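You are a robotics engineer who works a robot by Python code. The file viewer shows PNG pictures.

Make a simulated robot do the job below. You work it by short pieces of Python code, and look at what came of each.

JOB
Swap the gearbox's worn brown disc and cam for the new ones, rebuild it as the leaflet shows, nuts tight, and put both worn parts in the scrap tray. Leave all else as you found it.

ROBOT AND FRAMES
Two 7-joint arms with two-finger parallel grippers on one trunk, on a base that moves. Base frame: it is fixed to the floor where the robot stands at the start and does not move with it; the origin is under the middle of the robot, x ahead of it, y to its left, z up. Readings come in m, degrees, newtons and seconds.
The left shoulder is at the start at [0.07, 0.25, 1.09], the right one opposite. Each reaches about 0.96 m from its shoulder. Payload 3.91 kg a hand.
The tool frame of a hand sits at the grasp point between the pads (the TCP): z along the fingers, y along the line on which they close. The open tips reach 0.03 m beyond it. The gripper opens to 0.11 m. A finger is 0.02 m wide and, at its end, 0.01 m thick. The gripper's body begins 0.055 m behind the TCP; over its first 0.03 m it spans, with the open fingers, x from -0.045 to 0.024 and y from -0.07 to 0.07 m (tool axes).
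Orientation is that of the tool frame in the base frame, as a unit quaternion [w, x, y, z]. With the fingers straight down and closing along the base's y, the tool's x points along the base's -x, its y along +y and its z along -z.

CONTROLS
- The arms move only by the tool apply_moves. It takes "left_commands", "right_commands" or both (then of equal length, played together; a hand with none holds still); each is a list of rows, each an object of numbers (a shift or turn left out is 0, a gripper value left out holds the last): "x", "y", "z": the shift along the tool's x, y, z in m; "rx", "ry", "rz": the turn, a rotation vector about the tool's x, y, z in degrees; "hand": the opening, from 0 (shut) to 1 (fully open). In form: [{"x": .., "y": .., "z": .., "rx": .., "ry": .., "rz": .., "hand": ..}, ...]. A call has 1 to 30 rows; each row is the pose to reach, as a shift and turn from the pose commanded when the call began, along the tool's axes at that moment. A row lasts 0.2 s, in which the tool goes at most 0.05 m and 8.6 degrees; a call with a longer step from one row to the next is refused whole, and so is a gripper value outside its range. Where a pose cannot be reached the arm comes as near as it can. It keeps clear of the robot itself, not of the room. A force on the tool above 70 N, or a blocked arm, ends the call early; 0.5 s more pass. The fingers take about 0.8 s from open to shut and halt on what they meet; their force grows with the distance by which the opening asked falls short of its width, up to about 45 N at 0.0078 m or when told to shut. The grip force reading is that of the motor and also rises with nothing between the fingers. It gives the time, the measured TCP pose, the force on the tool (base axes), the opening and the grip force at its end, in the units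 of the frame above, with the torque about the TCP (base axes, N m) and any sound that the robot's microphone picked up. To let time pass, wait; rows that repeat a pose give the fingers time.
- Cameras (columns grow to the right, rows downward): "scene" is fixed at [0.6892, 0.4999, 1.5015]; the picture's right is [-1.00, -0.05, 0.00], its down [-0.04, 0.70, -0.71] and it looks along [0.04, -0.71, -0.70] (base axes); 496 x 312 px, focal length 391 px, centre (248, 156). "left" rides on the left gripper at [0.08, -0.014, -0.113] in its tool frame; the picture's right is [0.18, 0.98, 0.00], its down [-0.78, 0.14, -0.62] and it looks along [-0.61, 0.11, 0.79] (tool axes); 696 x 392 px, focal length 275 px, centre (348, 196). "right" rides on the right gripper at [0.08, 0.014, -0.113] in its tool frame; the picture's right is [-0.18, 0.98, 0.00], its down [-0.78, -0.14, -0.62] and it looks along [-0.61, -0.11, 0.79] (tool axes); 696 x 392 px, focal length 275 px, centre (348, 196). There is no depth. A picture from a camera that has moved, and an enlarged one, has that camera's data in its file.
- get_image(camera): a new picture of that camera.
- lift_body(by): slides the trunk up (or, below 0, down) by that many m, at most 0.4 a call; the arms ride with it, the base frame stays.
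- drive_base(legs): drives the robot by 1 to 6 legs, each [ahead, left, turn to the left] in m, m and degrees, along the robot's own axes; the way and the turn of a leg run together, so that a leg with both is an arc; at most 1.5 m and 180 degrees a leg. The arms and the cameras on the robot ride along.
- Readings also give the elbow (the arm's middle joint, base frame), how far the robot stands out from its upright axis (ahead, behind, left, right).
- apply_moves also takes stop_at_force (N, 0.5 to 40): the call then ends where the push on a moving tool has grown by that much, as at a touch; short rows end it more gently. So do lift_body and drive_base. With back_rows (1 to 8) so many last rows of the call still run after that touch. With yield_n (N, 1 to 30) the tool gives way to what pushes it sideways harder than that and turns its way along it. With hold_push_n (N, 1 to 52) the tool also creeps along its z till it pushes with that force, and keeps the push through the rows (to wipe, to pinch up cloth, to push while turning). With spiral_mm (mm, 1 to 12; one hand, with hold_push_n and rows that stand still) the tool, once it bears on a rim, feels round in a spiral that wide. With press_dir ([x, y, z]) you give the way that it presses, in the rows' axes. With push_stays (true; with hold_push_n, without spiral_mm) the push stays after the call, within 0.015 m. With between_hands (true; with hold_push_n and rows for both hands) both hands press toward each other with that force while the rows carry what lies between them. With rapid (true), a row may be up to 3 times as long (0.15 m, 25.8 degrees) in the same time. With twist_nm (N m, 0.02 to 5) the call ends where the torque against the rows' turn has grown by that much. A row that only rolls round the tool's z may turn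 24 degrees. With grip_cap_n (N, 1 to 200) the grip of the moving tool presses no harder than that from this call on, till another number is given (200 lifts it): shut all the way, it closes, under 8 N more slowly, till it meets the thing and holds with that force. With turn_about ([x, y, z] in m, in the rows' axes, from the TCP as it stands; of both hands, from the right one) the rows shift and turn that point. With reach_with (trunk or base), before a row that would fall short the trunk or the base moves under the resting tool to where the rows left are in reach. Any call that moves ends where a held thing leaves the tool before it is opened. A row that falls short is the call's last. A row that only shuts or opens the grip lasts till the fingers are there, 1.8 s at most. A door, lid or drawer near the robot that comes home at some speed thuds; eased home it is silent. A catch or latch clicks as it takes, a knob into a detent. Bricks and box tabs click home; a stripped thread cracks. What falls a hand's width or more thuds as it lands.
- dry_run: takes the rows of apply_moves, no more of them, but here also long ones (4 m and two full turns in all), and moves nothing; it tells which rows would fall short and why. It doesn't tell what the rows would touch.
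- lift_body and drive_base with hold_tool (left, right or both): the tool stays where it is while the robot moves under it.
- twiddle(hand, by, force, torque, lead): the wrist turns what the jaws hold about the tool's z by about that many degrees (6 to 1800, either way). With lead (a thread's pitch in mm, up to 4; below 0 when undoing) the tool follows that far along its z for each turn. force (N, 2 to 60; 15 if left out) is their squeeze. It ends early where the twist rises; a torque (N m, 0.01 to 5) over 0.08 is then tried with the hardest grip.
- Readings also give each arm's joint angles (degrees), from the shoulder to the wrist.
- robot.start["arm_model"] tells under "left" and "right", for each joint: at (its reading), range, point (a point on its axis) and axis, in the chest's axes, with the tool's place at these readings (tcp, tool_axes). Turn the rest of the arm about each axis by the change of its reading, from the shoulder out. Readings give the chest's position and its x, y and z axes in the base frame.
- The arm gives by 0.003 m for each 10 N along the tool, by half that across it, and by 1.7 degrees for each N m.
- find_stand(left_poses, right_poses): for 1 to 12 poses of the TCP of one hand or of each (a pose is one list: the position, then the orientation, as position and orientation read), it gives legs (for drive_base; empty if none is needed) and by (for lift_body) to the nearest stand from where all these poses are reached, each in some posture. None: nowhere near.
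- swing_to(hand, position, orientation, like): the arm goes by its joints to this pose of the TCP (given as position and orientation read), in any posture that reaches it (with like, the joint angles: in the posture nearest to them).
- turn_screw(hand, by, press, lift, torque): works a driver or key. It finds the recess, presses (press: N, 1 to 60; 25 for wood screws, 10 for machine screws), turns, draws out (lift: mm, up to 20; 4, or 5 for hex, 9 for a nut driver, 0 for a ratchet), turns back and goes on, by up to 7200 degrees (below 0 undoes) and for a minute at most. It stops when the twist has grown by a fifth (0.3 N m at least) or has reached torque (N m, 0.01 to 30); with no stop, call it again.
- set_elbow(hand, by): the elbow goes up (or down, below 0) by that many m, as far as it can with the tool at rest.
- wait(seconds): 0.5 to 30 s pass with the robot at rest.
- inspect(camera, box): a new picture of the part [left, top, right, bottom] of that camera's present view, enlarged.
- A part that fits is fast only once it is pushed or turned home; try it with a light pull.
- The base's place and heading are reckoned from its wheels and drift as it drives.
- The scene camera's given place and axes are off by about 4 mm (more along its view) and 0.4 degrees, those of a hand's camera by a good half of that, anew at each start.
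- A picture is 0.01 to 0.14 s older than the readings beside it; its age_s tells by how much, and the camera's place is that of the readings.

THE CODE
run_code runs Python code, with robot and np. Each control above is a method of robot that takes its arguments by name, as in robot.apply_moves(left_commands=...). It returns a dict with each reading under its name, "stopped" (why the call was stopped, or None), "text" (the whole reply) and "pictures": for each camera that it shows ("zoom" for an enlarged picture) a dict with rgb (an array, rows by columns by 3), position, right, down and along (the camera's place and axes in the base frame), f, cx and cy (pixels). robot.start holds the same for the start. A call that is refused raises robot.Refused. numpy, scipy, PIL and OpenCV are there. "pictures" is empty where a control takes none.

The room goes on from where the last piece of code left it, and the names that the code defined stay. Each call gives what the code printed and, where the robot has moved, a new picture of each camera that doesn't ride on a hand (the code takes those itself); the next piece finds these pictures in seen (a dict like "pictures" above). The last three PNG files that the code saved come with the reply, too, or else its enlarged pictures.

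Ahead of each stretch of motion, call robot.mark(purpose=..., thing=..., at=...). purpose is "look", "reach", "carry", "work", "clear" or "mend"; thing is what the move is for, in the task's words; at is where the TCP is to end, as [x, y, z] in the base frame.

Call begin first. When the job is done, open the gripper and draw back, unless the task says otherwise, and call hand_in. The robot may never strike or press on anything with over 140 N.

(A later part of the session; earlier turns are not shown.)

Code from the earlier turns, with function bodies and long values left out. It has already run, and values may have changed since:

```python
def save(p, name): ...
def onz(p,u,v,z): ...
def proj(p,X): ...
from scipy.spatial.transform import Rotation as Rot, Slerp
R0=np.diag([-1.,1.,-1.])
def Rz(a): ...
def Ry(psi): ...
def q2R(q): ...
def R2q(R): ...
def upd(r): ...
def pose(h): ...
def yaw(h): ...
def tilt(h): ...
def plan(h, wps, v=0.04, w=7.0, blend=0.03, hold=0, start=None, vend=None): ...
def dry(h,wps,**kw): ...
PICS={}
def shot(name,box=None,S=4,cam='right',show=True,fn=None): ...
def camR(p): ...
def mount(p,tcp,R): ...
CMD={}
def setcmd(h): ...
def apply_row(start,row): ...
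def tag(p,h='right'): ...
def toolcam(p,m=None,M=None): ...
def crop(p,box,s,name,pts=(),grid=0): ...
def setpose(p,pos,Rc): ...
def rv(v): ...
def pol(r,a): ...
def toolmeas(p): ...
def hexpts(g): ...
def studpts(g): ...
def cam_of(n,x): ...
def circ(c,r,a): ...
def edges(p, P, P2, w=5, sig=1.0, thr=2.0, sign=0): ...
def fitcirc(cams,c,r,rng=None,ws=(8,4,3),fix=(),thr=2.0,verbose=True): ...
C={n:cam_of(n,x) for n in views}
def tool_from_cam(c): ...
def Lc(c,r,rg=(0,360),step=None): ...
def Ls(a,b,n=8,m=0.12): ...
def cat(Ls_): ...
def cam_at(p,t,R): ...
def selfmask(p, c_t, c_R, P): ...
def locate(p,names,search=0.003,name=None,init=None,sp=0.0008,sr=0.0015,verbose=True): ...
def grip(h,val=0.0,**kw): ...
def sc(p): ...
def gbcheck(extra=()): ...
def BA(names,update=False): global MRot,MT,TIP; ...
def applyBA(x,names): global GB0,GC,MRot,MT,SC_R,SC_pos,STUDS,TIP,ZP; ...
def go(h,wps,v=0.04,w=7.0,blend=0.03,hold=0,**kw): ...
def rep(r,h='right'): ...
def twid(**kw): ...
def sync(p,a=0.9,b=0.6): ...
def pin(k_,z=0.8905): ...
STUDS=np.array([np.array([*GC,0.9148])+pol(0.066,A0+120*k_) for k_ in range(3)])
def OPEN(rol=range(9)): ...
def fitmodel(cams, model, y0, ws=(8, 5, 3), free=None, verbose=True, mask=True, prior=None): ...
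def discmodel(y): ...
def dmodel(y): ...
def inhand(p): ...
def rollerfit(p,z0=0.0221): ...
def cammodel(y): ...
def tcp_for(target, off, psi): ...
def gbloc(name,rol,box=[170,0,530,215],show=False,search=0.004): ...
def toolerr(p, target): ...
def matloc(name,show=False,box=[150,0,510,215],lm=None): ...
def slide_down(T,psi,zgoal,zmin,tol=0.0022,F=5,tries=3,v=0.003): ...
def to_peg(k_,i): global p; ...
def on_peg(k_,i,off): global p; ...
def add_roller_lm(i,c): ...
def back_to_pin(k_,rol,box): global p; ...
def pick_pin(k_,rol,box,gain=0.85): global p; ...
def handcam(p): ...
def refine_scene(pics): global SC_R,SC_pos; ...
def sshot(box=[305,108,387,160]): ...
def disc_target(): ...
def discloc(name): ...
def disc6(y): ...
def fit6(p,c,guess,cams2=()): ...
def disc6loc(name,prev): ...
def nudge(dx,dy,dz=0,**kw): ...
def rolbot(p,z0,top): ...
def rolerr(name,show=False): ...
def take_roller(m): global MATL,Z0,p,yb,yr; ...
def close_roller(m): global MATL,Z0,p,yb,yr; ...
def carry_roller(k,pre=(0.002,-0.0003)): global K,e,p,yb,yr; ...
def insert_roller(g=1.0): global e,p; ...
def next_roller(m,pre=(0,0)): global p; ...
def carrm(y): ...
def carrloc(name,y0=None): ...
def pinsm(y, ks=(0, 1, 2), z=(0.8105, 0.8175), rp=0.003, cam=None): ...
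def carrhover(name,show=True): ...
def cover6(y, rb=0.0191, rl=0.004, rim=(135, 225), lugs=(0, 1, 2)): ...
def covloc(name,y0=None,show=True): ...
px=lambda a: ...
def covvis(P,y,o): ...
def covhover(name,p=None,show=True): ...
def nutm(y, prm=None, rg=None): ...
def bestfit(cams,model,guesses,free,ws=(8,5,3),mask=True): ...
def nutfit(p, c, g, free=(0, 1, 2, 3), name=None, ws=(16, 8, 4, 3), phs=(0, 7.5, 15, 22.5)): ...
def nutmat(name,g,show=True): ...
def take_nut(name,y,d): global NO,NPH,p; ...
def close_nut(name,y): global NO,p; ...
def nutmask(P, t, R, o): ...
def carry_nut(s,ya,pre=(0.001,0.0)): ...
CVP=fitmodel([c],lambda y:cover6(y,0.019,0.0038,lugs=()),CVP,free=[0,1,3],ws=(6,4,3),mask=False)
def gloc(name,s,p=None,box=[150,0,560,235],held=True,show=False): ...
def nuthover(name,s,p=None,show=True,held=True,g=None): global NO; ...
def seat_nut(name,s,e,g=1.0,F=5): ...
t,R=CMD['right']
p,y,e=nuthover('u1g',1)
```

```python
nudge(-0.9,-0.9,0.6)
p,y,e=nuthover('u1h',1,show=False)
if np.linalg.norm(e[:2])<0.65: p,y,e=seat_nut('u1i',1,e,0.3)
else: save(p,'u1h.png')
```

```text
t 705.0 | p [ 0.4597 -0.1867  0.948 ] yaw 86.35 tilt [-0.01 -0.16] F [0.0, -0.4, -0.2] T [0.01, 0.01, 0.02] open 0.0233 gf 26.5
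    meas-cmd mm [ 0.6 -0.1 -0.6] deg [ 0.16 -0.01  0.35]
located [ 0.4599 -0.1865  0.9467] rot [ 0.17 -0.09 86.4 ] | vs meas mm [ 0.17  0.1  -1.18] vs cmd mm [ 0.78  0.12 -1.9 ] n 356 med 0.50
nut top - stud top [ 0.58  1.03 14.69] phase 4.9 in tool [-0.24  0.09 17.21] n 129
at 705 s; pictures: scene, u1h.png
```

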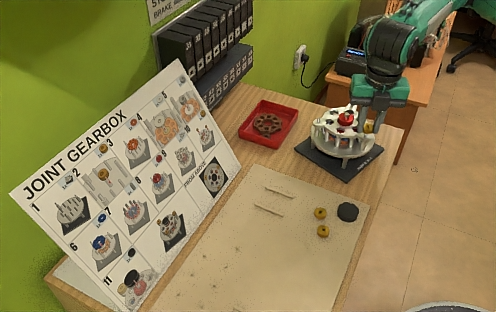

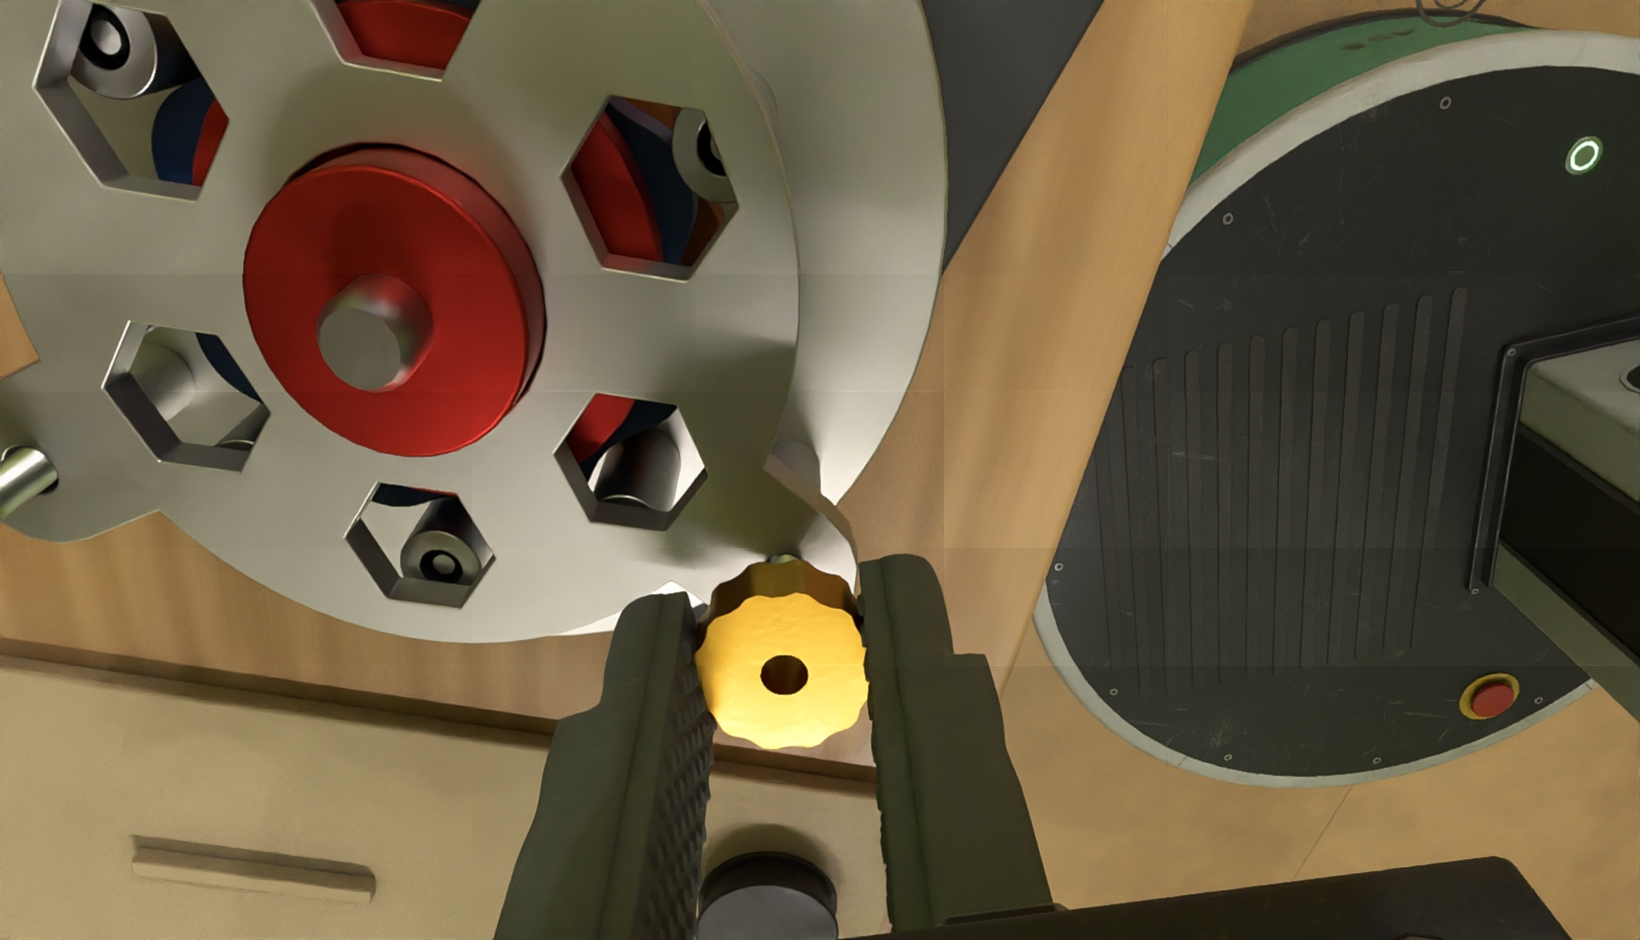

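```python
nudge(-0.35,-0.9,0.0,hold=1)
p,y,e=nuthover('u1h',1,show=False)
if np.linalg.norm(e[:2])<0.65: p,y,e=seat_nut('u1i',1,e,0.3)
else: save(p,'u1h.png')
```

```text
t 705.5 | p [ 0.4589 -0.1879  0.9468] yaw 86.35 tilt [-0.01 -0.16] F [-0.7, 0.3, 0.6] T [0.01, 0.01, 0.0] open 0.0233 gf 26.7
    meas-cmd mm [ 0.1 -0.4 -1.8] deg [ 0.16 -0.01  0.35]
located [ 0.4588 -0.1877  0.9468] rot [ 0.17 -0.09 86.39] | vs meas mm [-0.    0.76 -0.34] vs cmd mm [ 0.05 -0.17 -1.8 ] n 360 med 0.48
nut top - stud top [-0.49 -0.12 14.72] phase 5.4 in tool [-0.28  0.08 17.27] n 131
t 707.4 | p [ 0.458  -0.1881  0.9365] yaw 86.35 tilt [-0.09 -0.24] F [0.8, 3.3, 0.2] T [0.13, -0.04, 0.0] open 0.0232 gf 26.5
    stopped in row 7 (right hand): the force on the tool changed by as much as was asked; the commanded pose now lies on the row's line, as far along as the tool got
    meas-cmd mm [-0.9 -0.6  0.1] deg [ 0.24 -0.09  0.35]
    (cmd z reset)
located [ 0.459  -0.188   0.9367] rot [ 0.2  -0.21 86.32] | vs meas mm [ 0.89  0.31 -0.06] vs cmd mm [ 0.11 -0.52  0.18] n 345 med 0.49
nut top - stud top [-0.21 -0.3   4.4 ] phase 5.6 in tool [-0.38  0.04 17.48] n 127
at 707 s; pictures: scene, u1i.png
```

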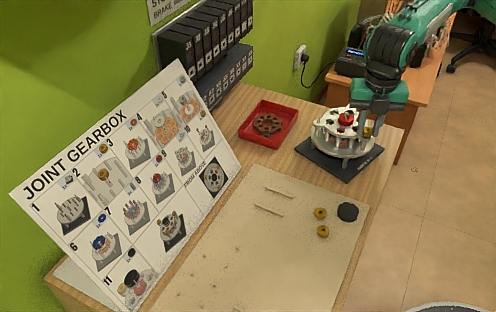

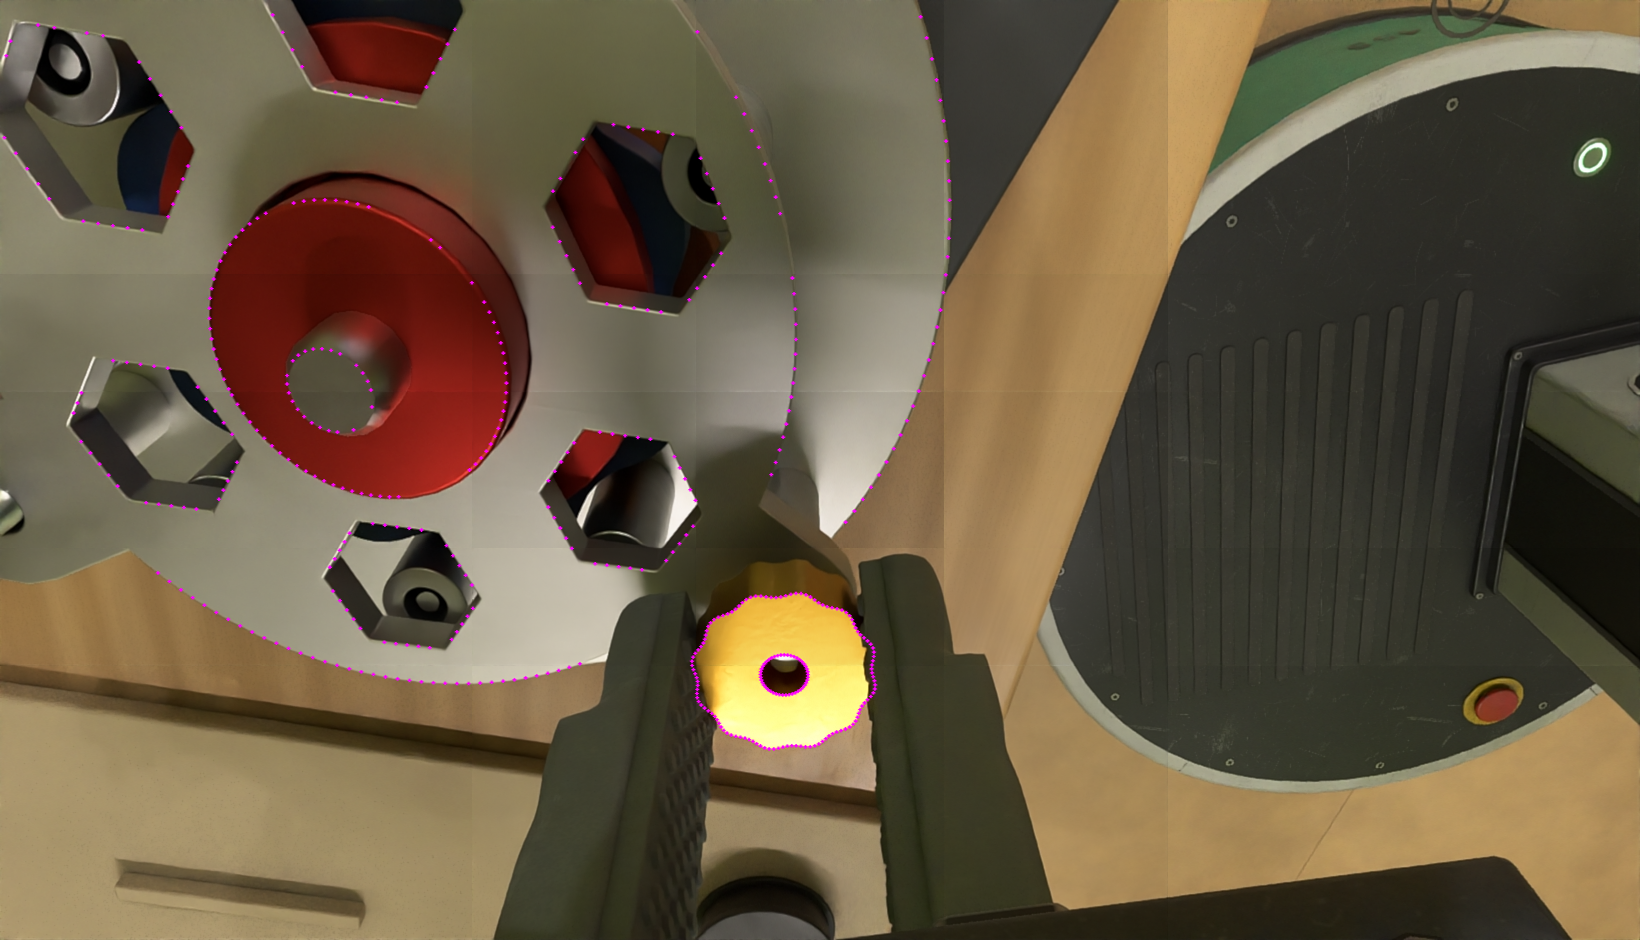

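```python
robot.mark(purpose='work',thing='thumb nut',at=[*STUDS[1][:2],0.9325])
nudge(0.15,0.6,-0.4,hold=1,grip_cap_n=200)
r=twid(by=1700,force=20,torque=0.4,lead=1.0)
CMD['right']=pose('right')
p,y,e=nuthover('u1j',1,held=False,g=np.array(STUDS[1])+[0,0,0.0015])
```

```text
t 707.9 | p [ 0.458  -0.188   0.9365] yaw 85.95 tilt [-0.08  0.08] F [0.7, 1.1, 2.6] T [0.09, -0.01, -0.02] open 0.0234 gf 44.2
    meas-cmd mm [-1.1 -1.1  0.4] deg [-0.08 -0.08 -0.05]
t 775.1 | p [ 0.4584 -0.1875  0.9347] yaw -95.11 tilt [ 0.29 -0.66] F [0.1, 0.1, 0.1] T [0.02, -0.02, 0.01] open 0.0372 gf 0.1
    fingers rolled: 1260.0 / strokes: 8
located [ 0.4592 -0.1869  0.9338] rot [  0.32   0.9  -95.07] | vs meas mm [ 0.55  0.2  -0.22] vs cmd mm [ 0.84  0.6  -0.86] n 233 med 0.66
nut top - stud top [-0.2  -0.17  0.78] phase 6.1 in tool [-0.73 -0.03 18.25] n 150
at 775 s; pictures: scene, u1j.png
```

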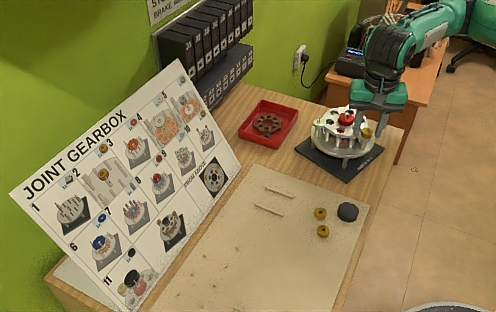

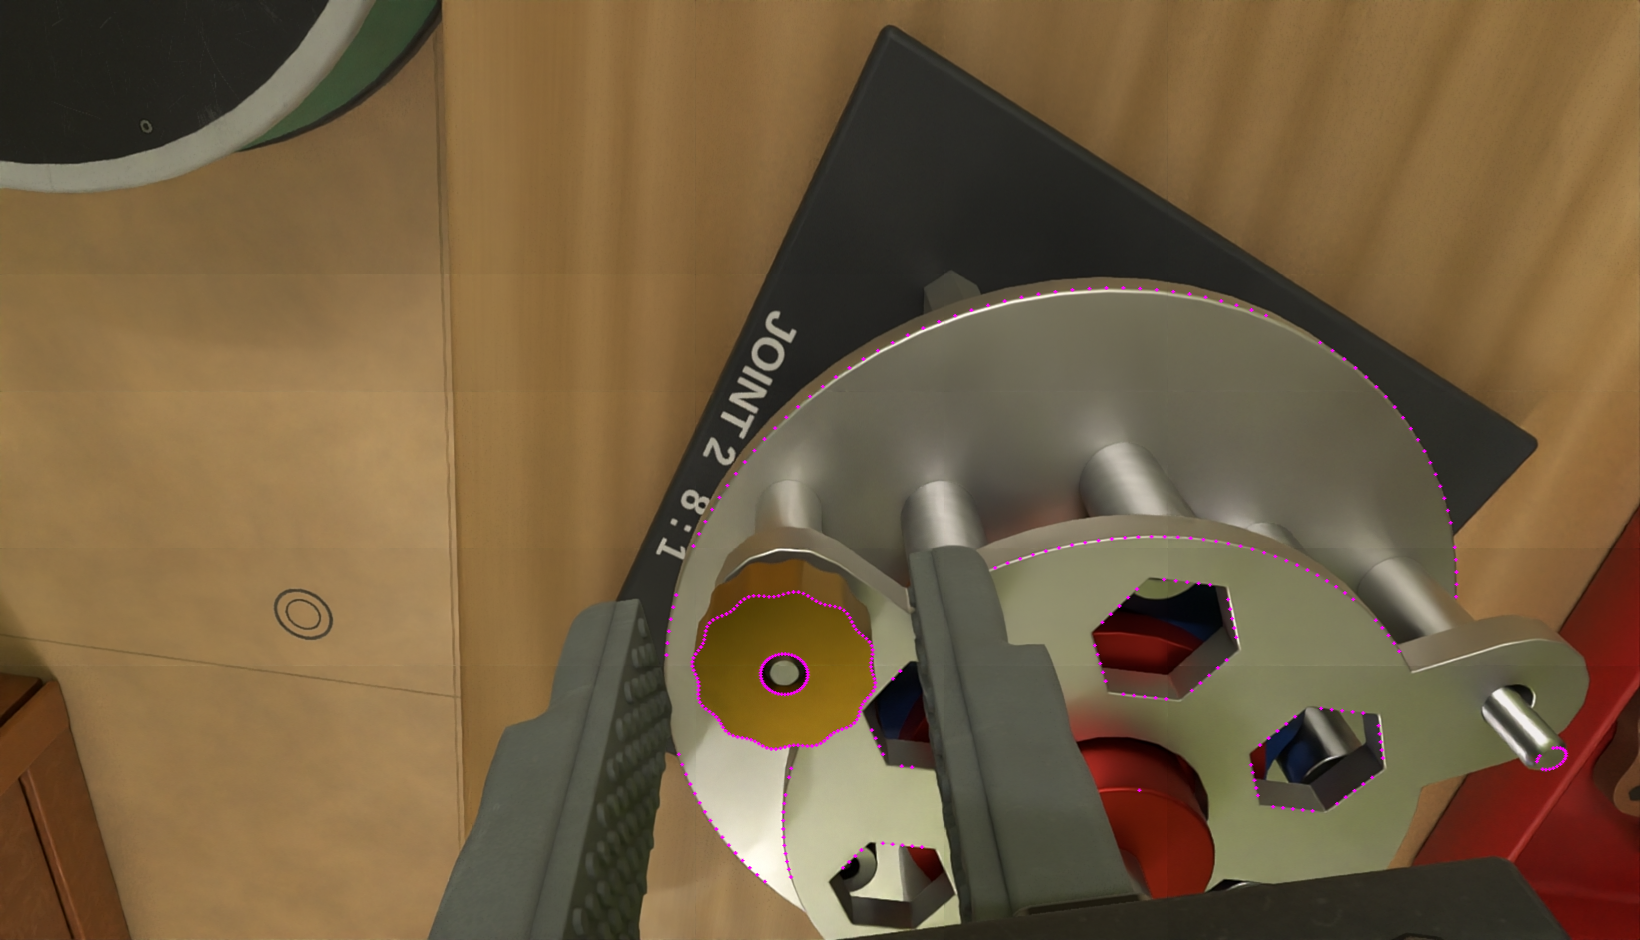

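```python
r=twid(by=720,force=20,torque=0.4,lead=1.0)
CMD['right']=pose('right')
p,y,e=nuthover('u1k',1,held=False,g=np.array(STUDS[1]))
```

```text
t 817.9 | p [ 0.4586 -0.1878  0.9351] yaw 34.30 tilt [ 0.39 -0.48] F [0.4, 0.3, 0.2] T [0.0, 0.0, -0.03] open 0.0376 gf 0.1
    fingers rolled: 225.0 / strokes: 5 / stopped: the twist at the wrist rose to the torque asked for
located [ 0.4587 -0.1882  0.9347] rot [ 0.71  0.28 34.28] | vs meas mm [-0.07  0.54 -0.08] vs cmd mm [ 0.09 -0.35 -0.35] n 363 med 0.50
nut top - stud top [-0.18 -0.03  0.07] phase 21.1 in tool [-0.83  0.29 19.89] n 140
at 818 s; pictures: scene, u1k.png
```

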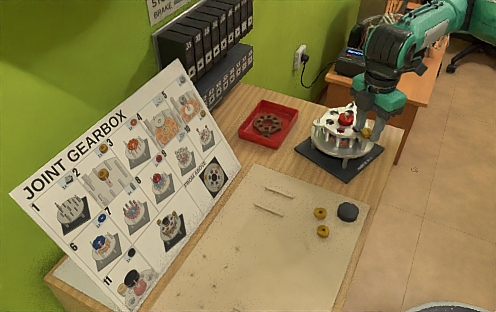

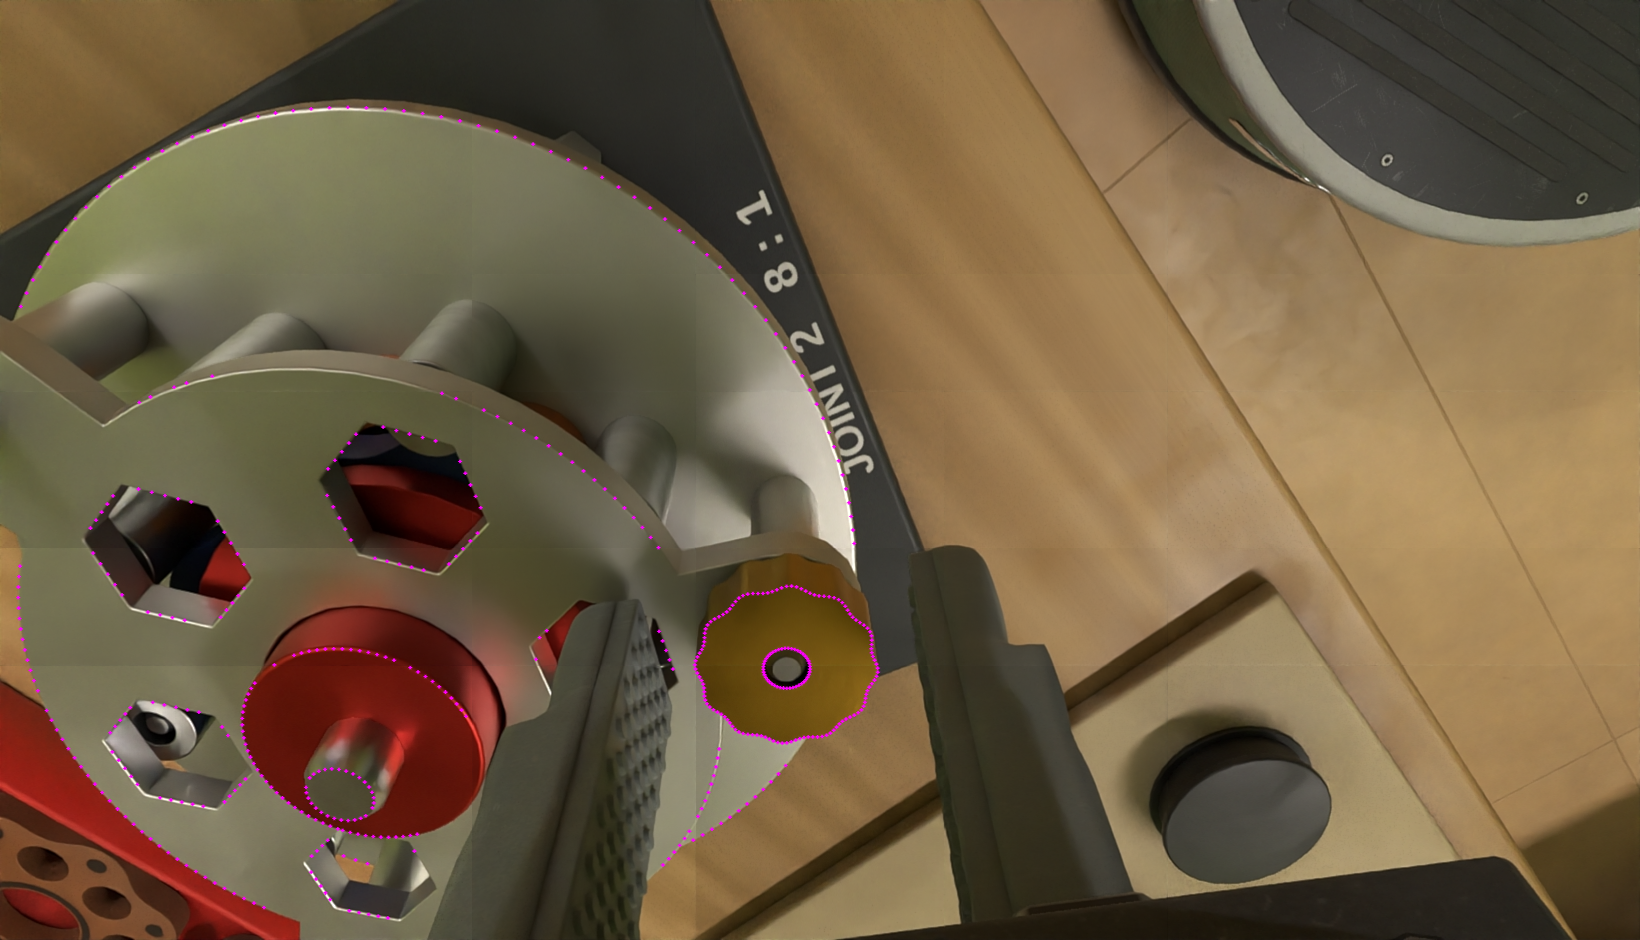

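```python
FREE=[0,2]
yy=fitmodel([C['u1k']],lambda y:cover6(y,0.019,0.0038,lugs=(),rim=None),CVP,ws=(6,4,3))
def goto_nut(name,N):
    t,R=CMD['right']; ya=Rot.from_matrix(R@R0.T).as_rotvec(degrees=True)[2]
    robot.mark(purpose='reach',thing='thumb nut',at=[*N,0.841])
    go('right',[((t[0],t[1],0.985),ya,0.036),((0.3*t[0]+0.7*N[0],0.3*t[1]+0.7*N[1],0.975),0.25*ya+0.75*90,0.036),((*N,0.91),90,0.036),((*N,0.862),90,0.036)],blend=0.025,v=0.04,w=8)
    return nutmat(name,[*N,0.823])
p,y,d=goto_nut('u2',np.array([0.5662,-0.0235]))
```

```text
fit [ 0.4997 -0.2392  0.9012  7.6555  0.04    0.235 ] n 137 med px 0.43
t 821.3 | p [ 0.5638 -0.0245  0.8609] yaw 90.32 tilt [-0.24  0.08] F [0.4, -0.4, -1.0] T [0.0, -0.01, 0.01] open 0.0365 gf 0.0
    meas-cmd mm [-2.4 -1.  -1.1] deg [-0.08 -0.24  0.32]
nut [ 0.5662 -0.0248  0.8243 -3.7151] 165 in tool [-0.4  -1.86 36.69] world [  2.02   0.38 -36.68]
at 821 s; pictures: scene, u2.png
```

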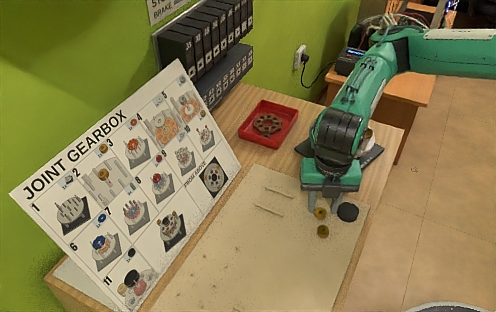

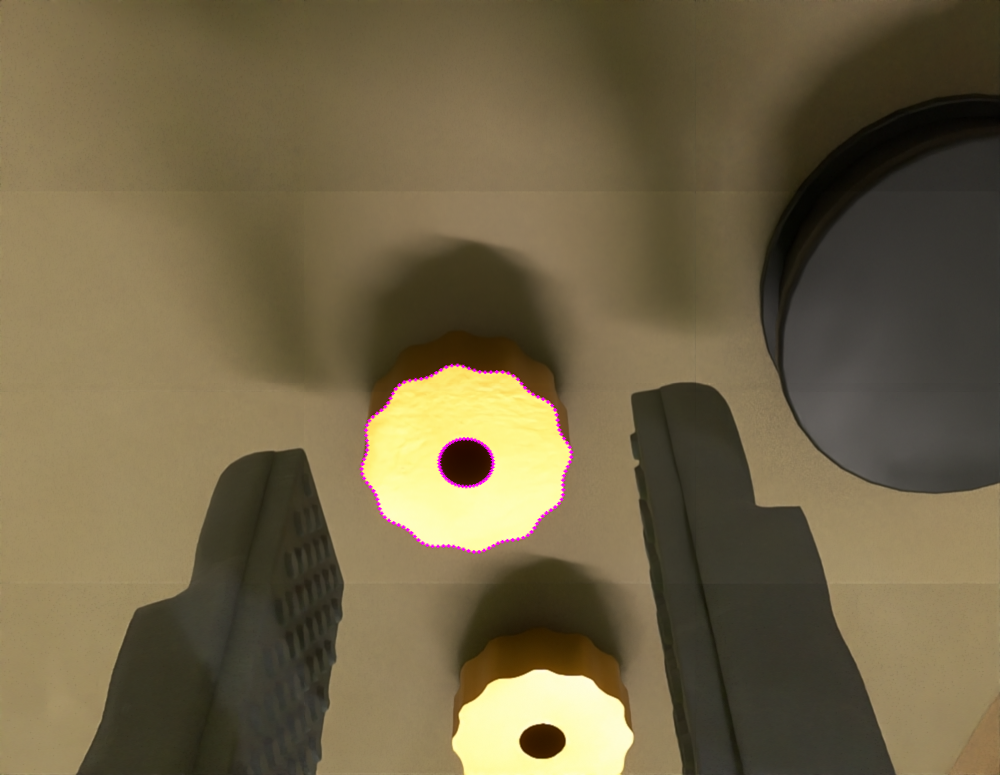

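```python
def take_nut(name,y,d):
    global p
    t,R=CMD['right']
    go('right',[(t+np.array([0.85*d[0],0.85*d[1],d[2]+0.0172]),90)],v=0.015)
    p,y,d=nutmat(name+'b',y,show=False)
    if np.linalg.norm(d[:2])>0.0016 or abs(d[2]+0.0174)>0.0016:
        save(p,'nb.png'); return y,d,False
    return close_nut(name,y)
y,d,ok=take_nut('u2',y,d); print(ok)
```

```text
t 822.3 | p [ 0.5672 -0.0257  0.8423] yaw 90.32 tilt [-0.24  0.08] F [0.4, -0.7, -0.6] T [-0.02, -0.03, 0.03] open 0.0365 gf 0.1
    meas-cmd mm [-0.7 -2.5 -0.2] deg [-0.08 -0.24  0.32]
nut [ 0.5655 -0.0246  0.8234 -3.7123] 165 in tool [-0.3   1.75 18.91] world [ -1.68   0.27 -18.92]
False
at 822 s; pictures: scene, nb.png
```

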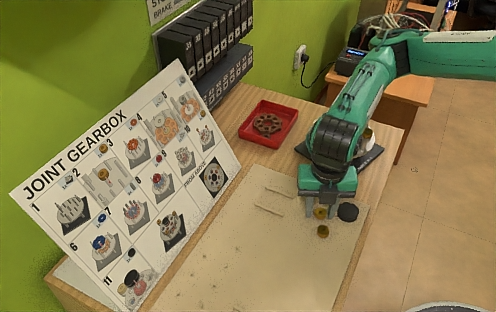

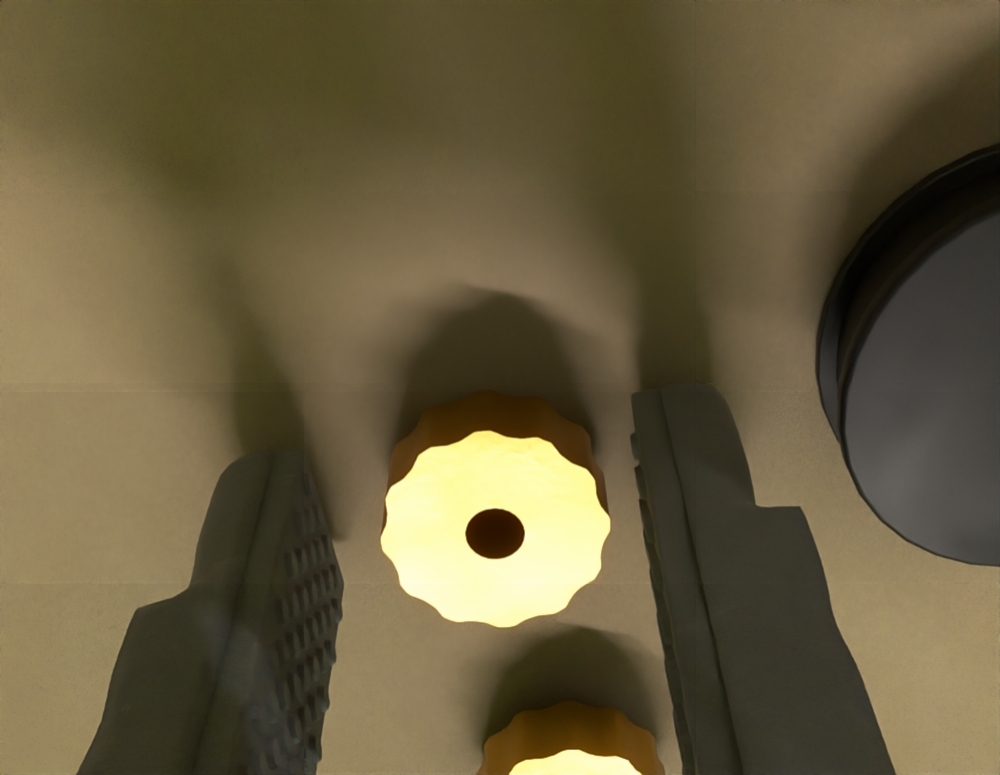

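```python
t,R=CMD['right']
go('right',[(t+np.array([-0.001,0.0,-0.0013]),R,0.031)])
y,d,ok=close_nut('u2',y)
```

```text
t 823.0 | p [ 0.5665 -0.0253  0.8418] yaw 90.32 tilt [-0.16 -0.  ] F [0.4, 0.4, -0.2] T [0.02, 0.01, -0.01] open 0.0313 gf 0.1
    meas-cmd mm [-0.4 -2.1  0.6] deg [-0.   -0.16  0.32]
t 824.2 | p [ 0.5668 -0.0236  0.8406] yaw 90.32 tilt [-0.  0.] F [-0.6, -0.1, 2.8] T [-0.01, 0.03, 0.0] open 0.0234 gf 26.2
nut [ 0.5667 -0.0232  0.8238 -3.5093] 129 in tool [-0.59  0.06 17.26] world [ -0.05   0.57 -17.26]
at 824 s; pictures: scene, u2c.png
```

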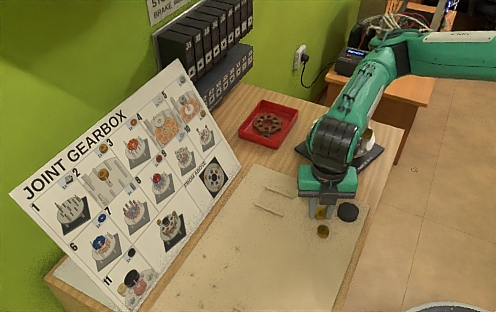

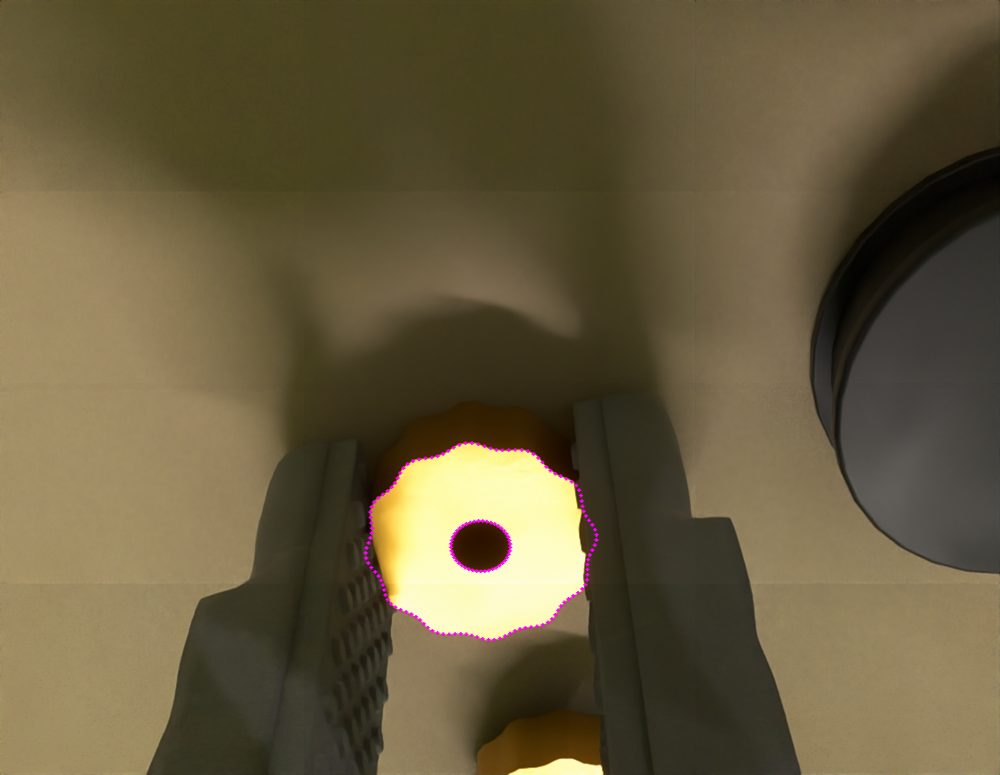

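```python
carry_nut(0,90,pre=(0.0005,0.002))
p,y,e=nuthover('u2d',0)
```

```text
t 826.2 | p [ 0.5657 -0.081   0.9585] yaw 90.49 tilt [-0.  0.] F [0.0, -0.6, -0.3] T [-0.04, 0.01, 0.02] open 0.0 gf 18.4
    heard: thud / stopped in row 8 (right hand): the held thing left the tool; the commanded pose is now the measured one
    meas-cmd mm [  0.3 148.6   8.9] deg [ 0.   -0.    0.49]
    (cmd z reset)
numpy/_core/fromnumeric.py:3860: RuntimeWarning: Mean of empty slice.
  return _methods._mean(a, axis=axis, dtype=dtype,
numpy/_core/_methods.py:144: RuntimeWarning: invalid value encountered in scalar divide
  ret = ret.dtype.type(ret / rcount)
located [ 0.5662 -0.081   0.9585] rot [ 0.05 -0.03 90.44] | vs meas mm [0. 0. 0.] vs cmd mm [  0.83 148.59  -0.03] n 0 med nan
nut top - stud top [ -1.03 145.83  34.4 ] phase 27.2 in tool [4.16 2.44 9.27] n 16
at 826 s; pictures: scene, u2d.png
```

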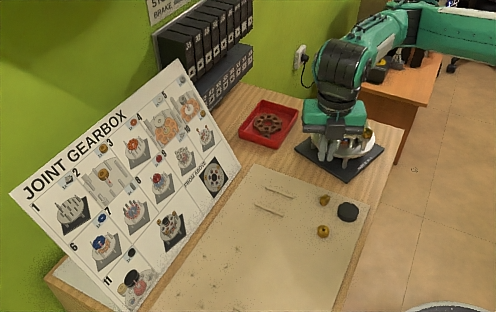

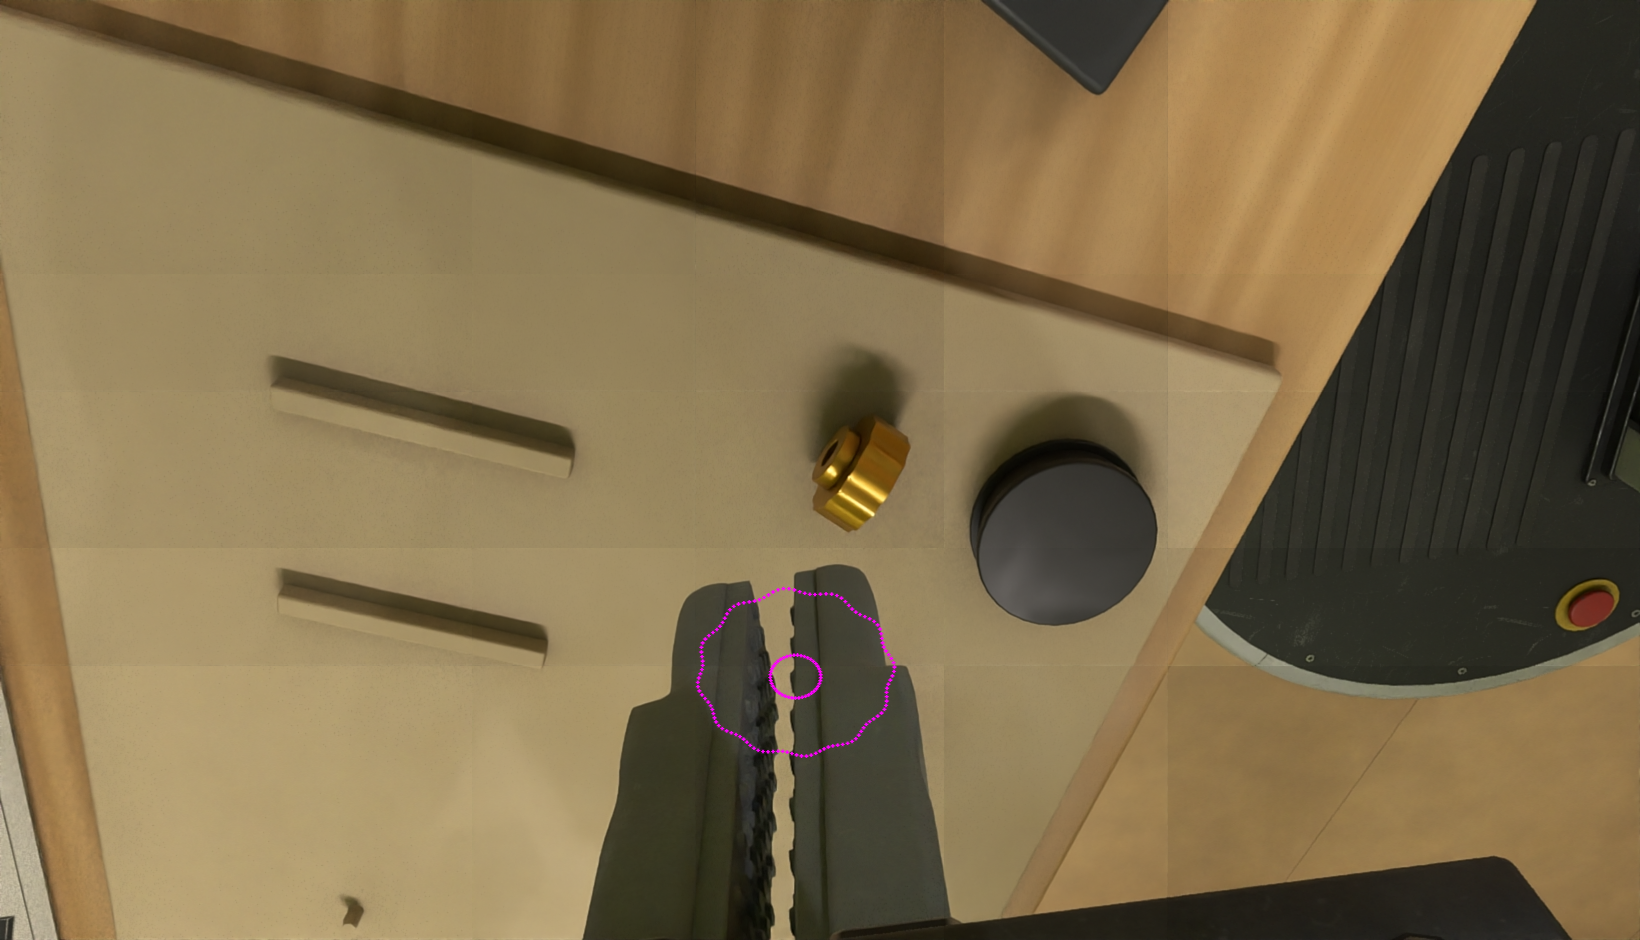

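```python
CMD['right']=pose('right')
p=shot('f1',[320,75,410,150],S=6,show=False); t,R=toolmeas(p); c=cam_at(p,t,R); C['f1']=c
crop(c,(0,0,c['rgb'].shape[1],c['rgb'].shape[0]),2,'f1.png',grid=50)
m=sshot([305,180,365,232]); PICS['f1s']=m
crop(m,(40,50,200,190),6,'f1s.png',grid=20)
print(c['rgb'].shape,m['rgb'].shape)
```

```text
(450, 540, 3) (312, 360, 3)
at 826 s; pictures: f1.png, f1s.png
```

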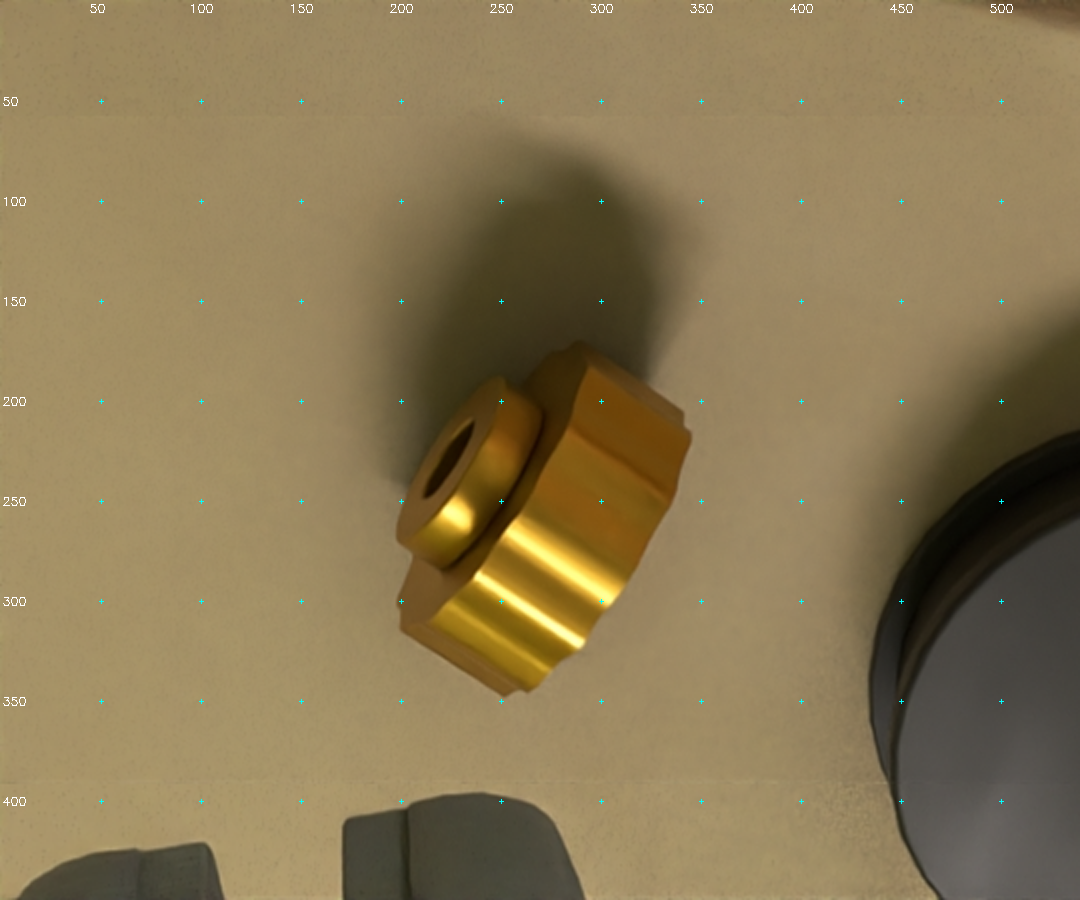

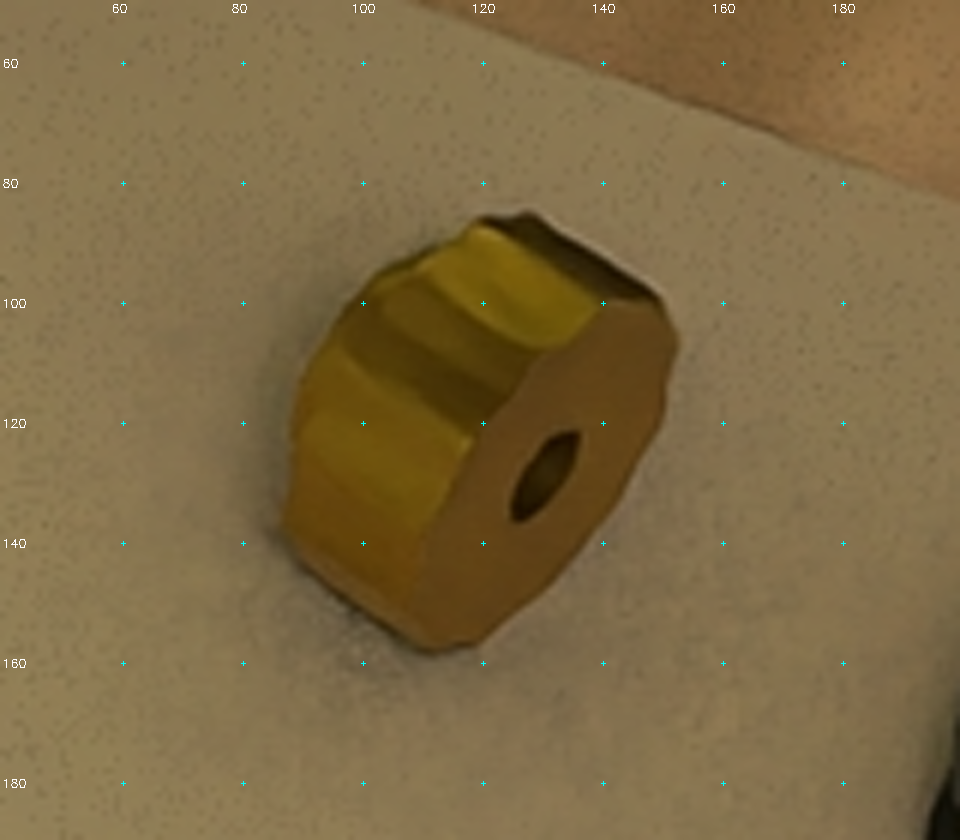

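```python
c=C['f1']; m=PICS['f1s']
A_=onz(c,224,228,0.8212); B_=onz(m,130.3,128.8,0.8212); print(A_,B_,np.linalg.norm(A_-B_),np.degrees(np.arctan2(*(A_-B_)[1::-1])))
a1=onz(c,503/2,533/2,0.8335); a2=onz(c,620/2,590/2,0.8335); print(a1,a2,np.degrees(np.arctan2(*(a1-a2)[1::-1])),np.linalg.norm(a1-a2))
def sidem(y,which):
    a=pol(1,y[3]); u=pol(1,y[3]+90); w=np.array([0,0,1.]); c0=np.array(y[:3])
    def cr(cc,r,th): return cc+r*(np.cos(np.radians(th))[:,None]*u+np.sin(np.radians(th))[:,None]*w)
    th=np.arange(0,360,8.); L=[]
    if which=='hand':
        L+=[(cr(c0+0.014*a,0.0033,th),cr(c0+0.014*a,0.0033,th+.5)),(cr(c0+0.014*a,y[4],th),cr(c0+0.014*a,y[4],th+.5))]
        t2=np.arange(40,200,4.); L+=[(cr(c0,0.0126,t2),cr(c0,0.0126,t2+.5))]
    else: L+=[(cr(c0,0.0033,th),cr(c0,0.0033,th+.5)),(cr(c0,0.0126,th),cr(c0,0.0126,th+.5))]
    return cat(L)
yh=fitmodel([c],lambda y:sidem(y,'hand'),[*(A_-0.014*pol(1,-27)),-27,0.007],free=[0,1,3,4],ws=(10,6,3),mask=False)
ysc=fitmodel([m],lambda y:sidem(y,'scene'),[*B_,-27,0.007],free=[0,1,3],ws=(6,4,3),mask=False)
crop(c,(150,130,400,380),4,'f1.png',proj(c,sidem(yh,'hand')[0])); crop(m,(40,50,200,190),6,'f1s.png',proj(m,sidem(ysc,'scene')[0]))
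yk=fitmodel([m],lambda y:Lc(y[:3],y[3]),[0.507,-0.031,0.823,0.0212],free=[0,1,3],ws=(8,5,3),mask=False)
```

```text
[ 0.5589 -0.0651  0.8212] [ 0.549  -0.0543  0.8212] 0.014622726934821964 -47.51373191603007
[ 0.5553 -0.0632  0.8335] [ 0.5472 -0.0572  0.8335] -36.2621206877618 0.010096551691140312
fit [  0.5481  -0.0551   0.8212 -37.3906   0.0043] n 66 med px 0.95
fit [  0.5491  -0.0542   0.8212 -45.3317   0.007 ] n 84 med px 0.42
Traceback (most recent call last):
  File "code173", line 16, in <module>
    yk=fitmodel([m],lambda y:Lc(y[:3],y[3]),[0.507,-0.031,0.823,0.0212],free=[0,1,3],ws=(8,5,3),mask=False)
  File "code61", line 14, in fitmodel
    s=least_squares(f,y[free],loss='cauchy',f_scale=0.7,x_scale='jac'); y[free]=s.x
  File "code61", line 13, in f
    return np.concatenate([((proj(p_,P[ok])-q)*nn).sum(1) for p_,ok,q,nn in D])
                                     ~^^^^
IndexError: boolean index did not match indexed array along axis 0; size of axis is 129 but size of corresponding boolean axis is 112
at 826 s; pictures: f1.png, f1s.png
```

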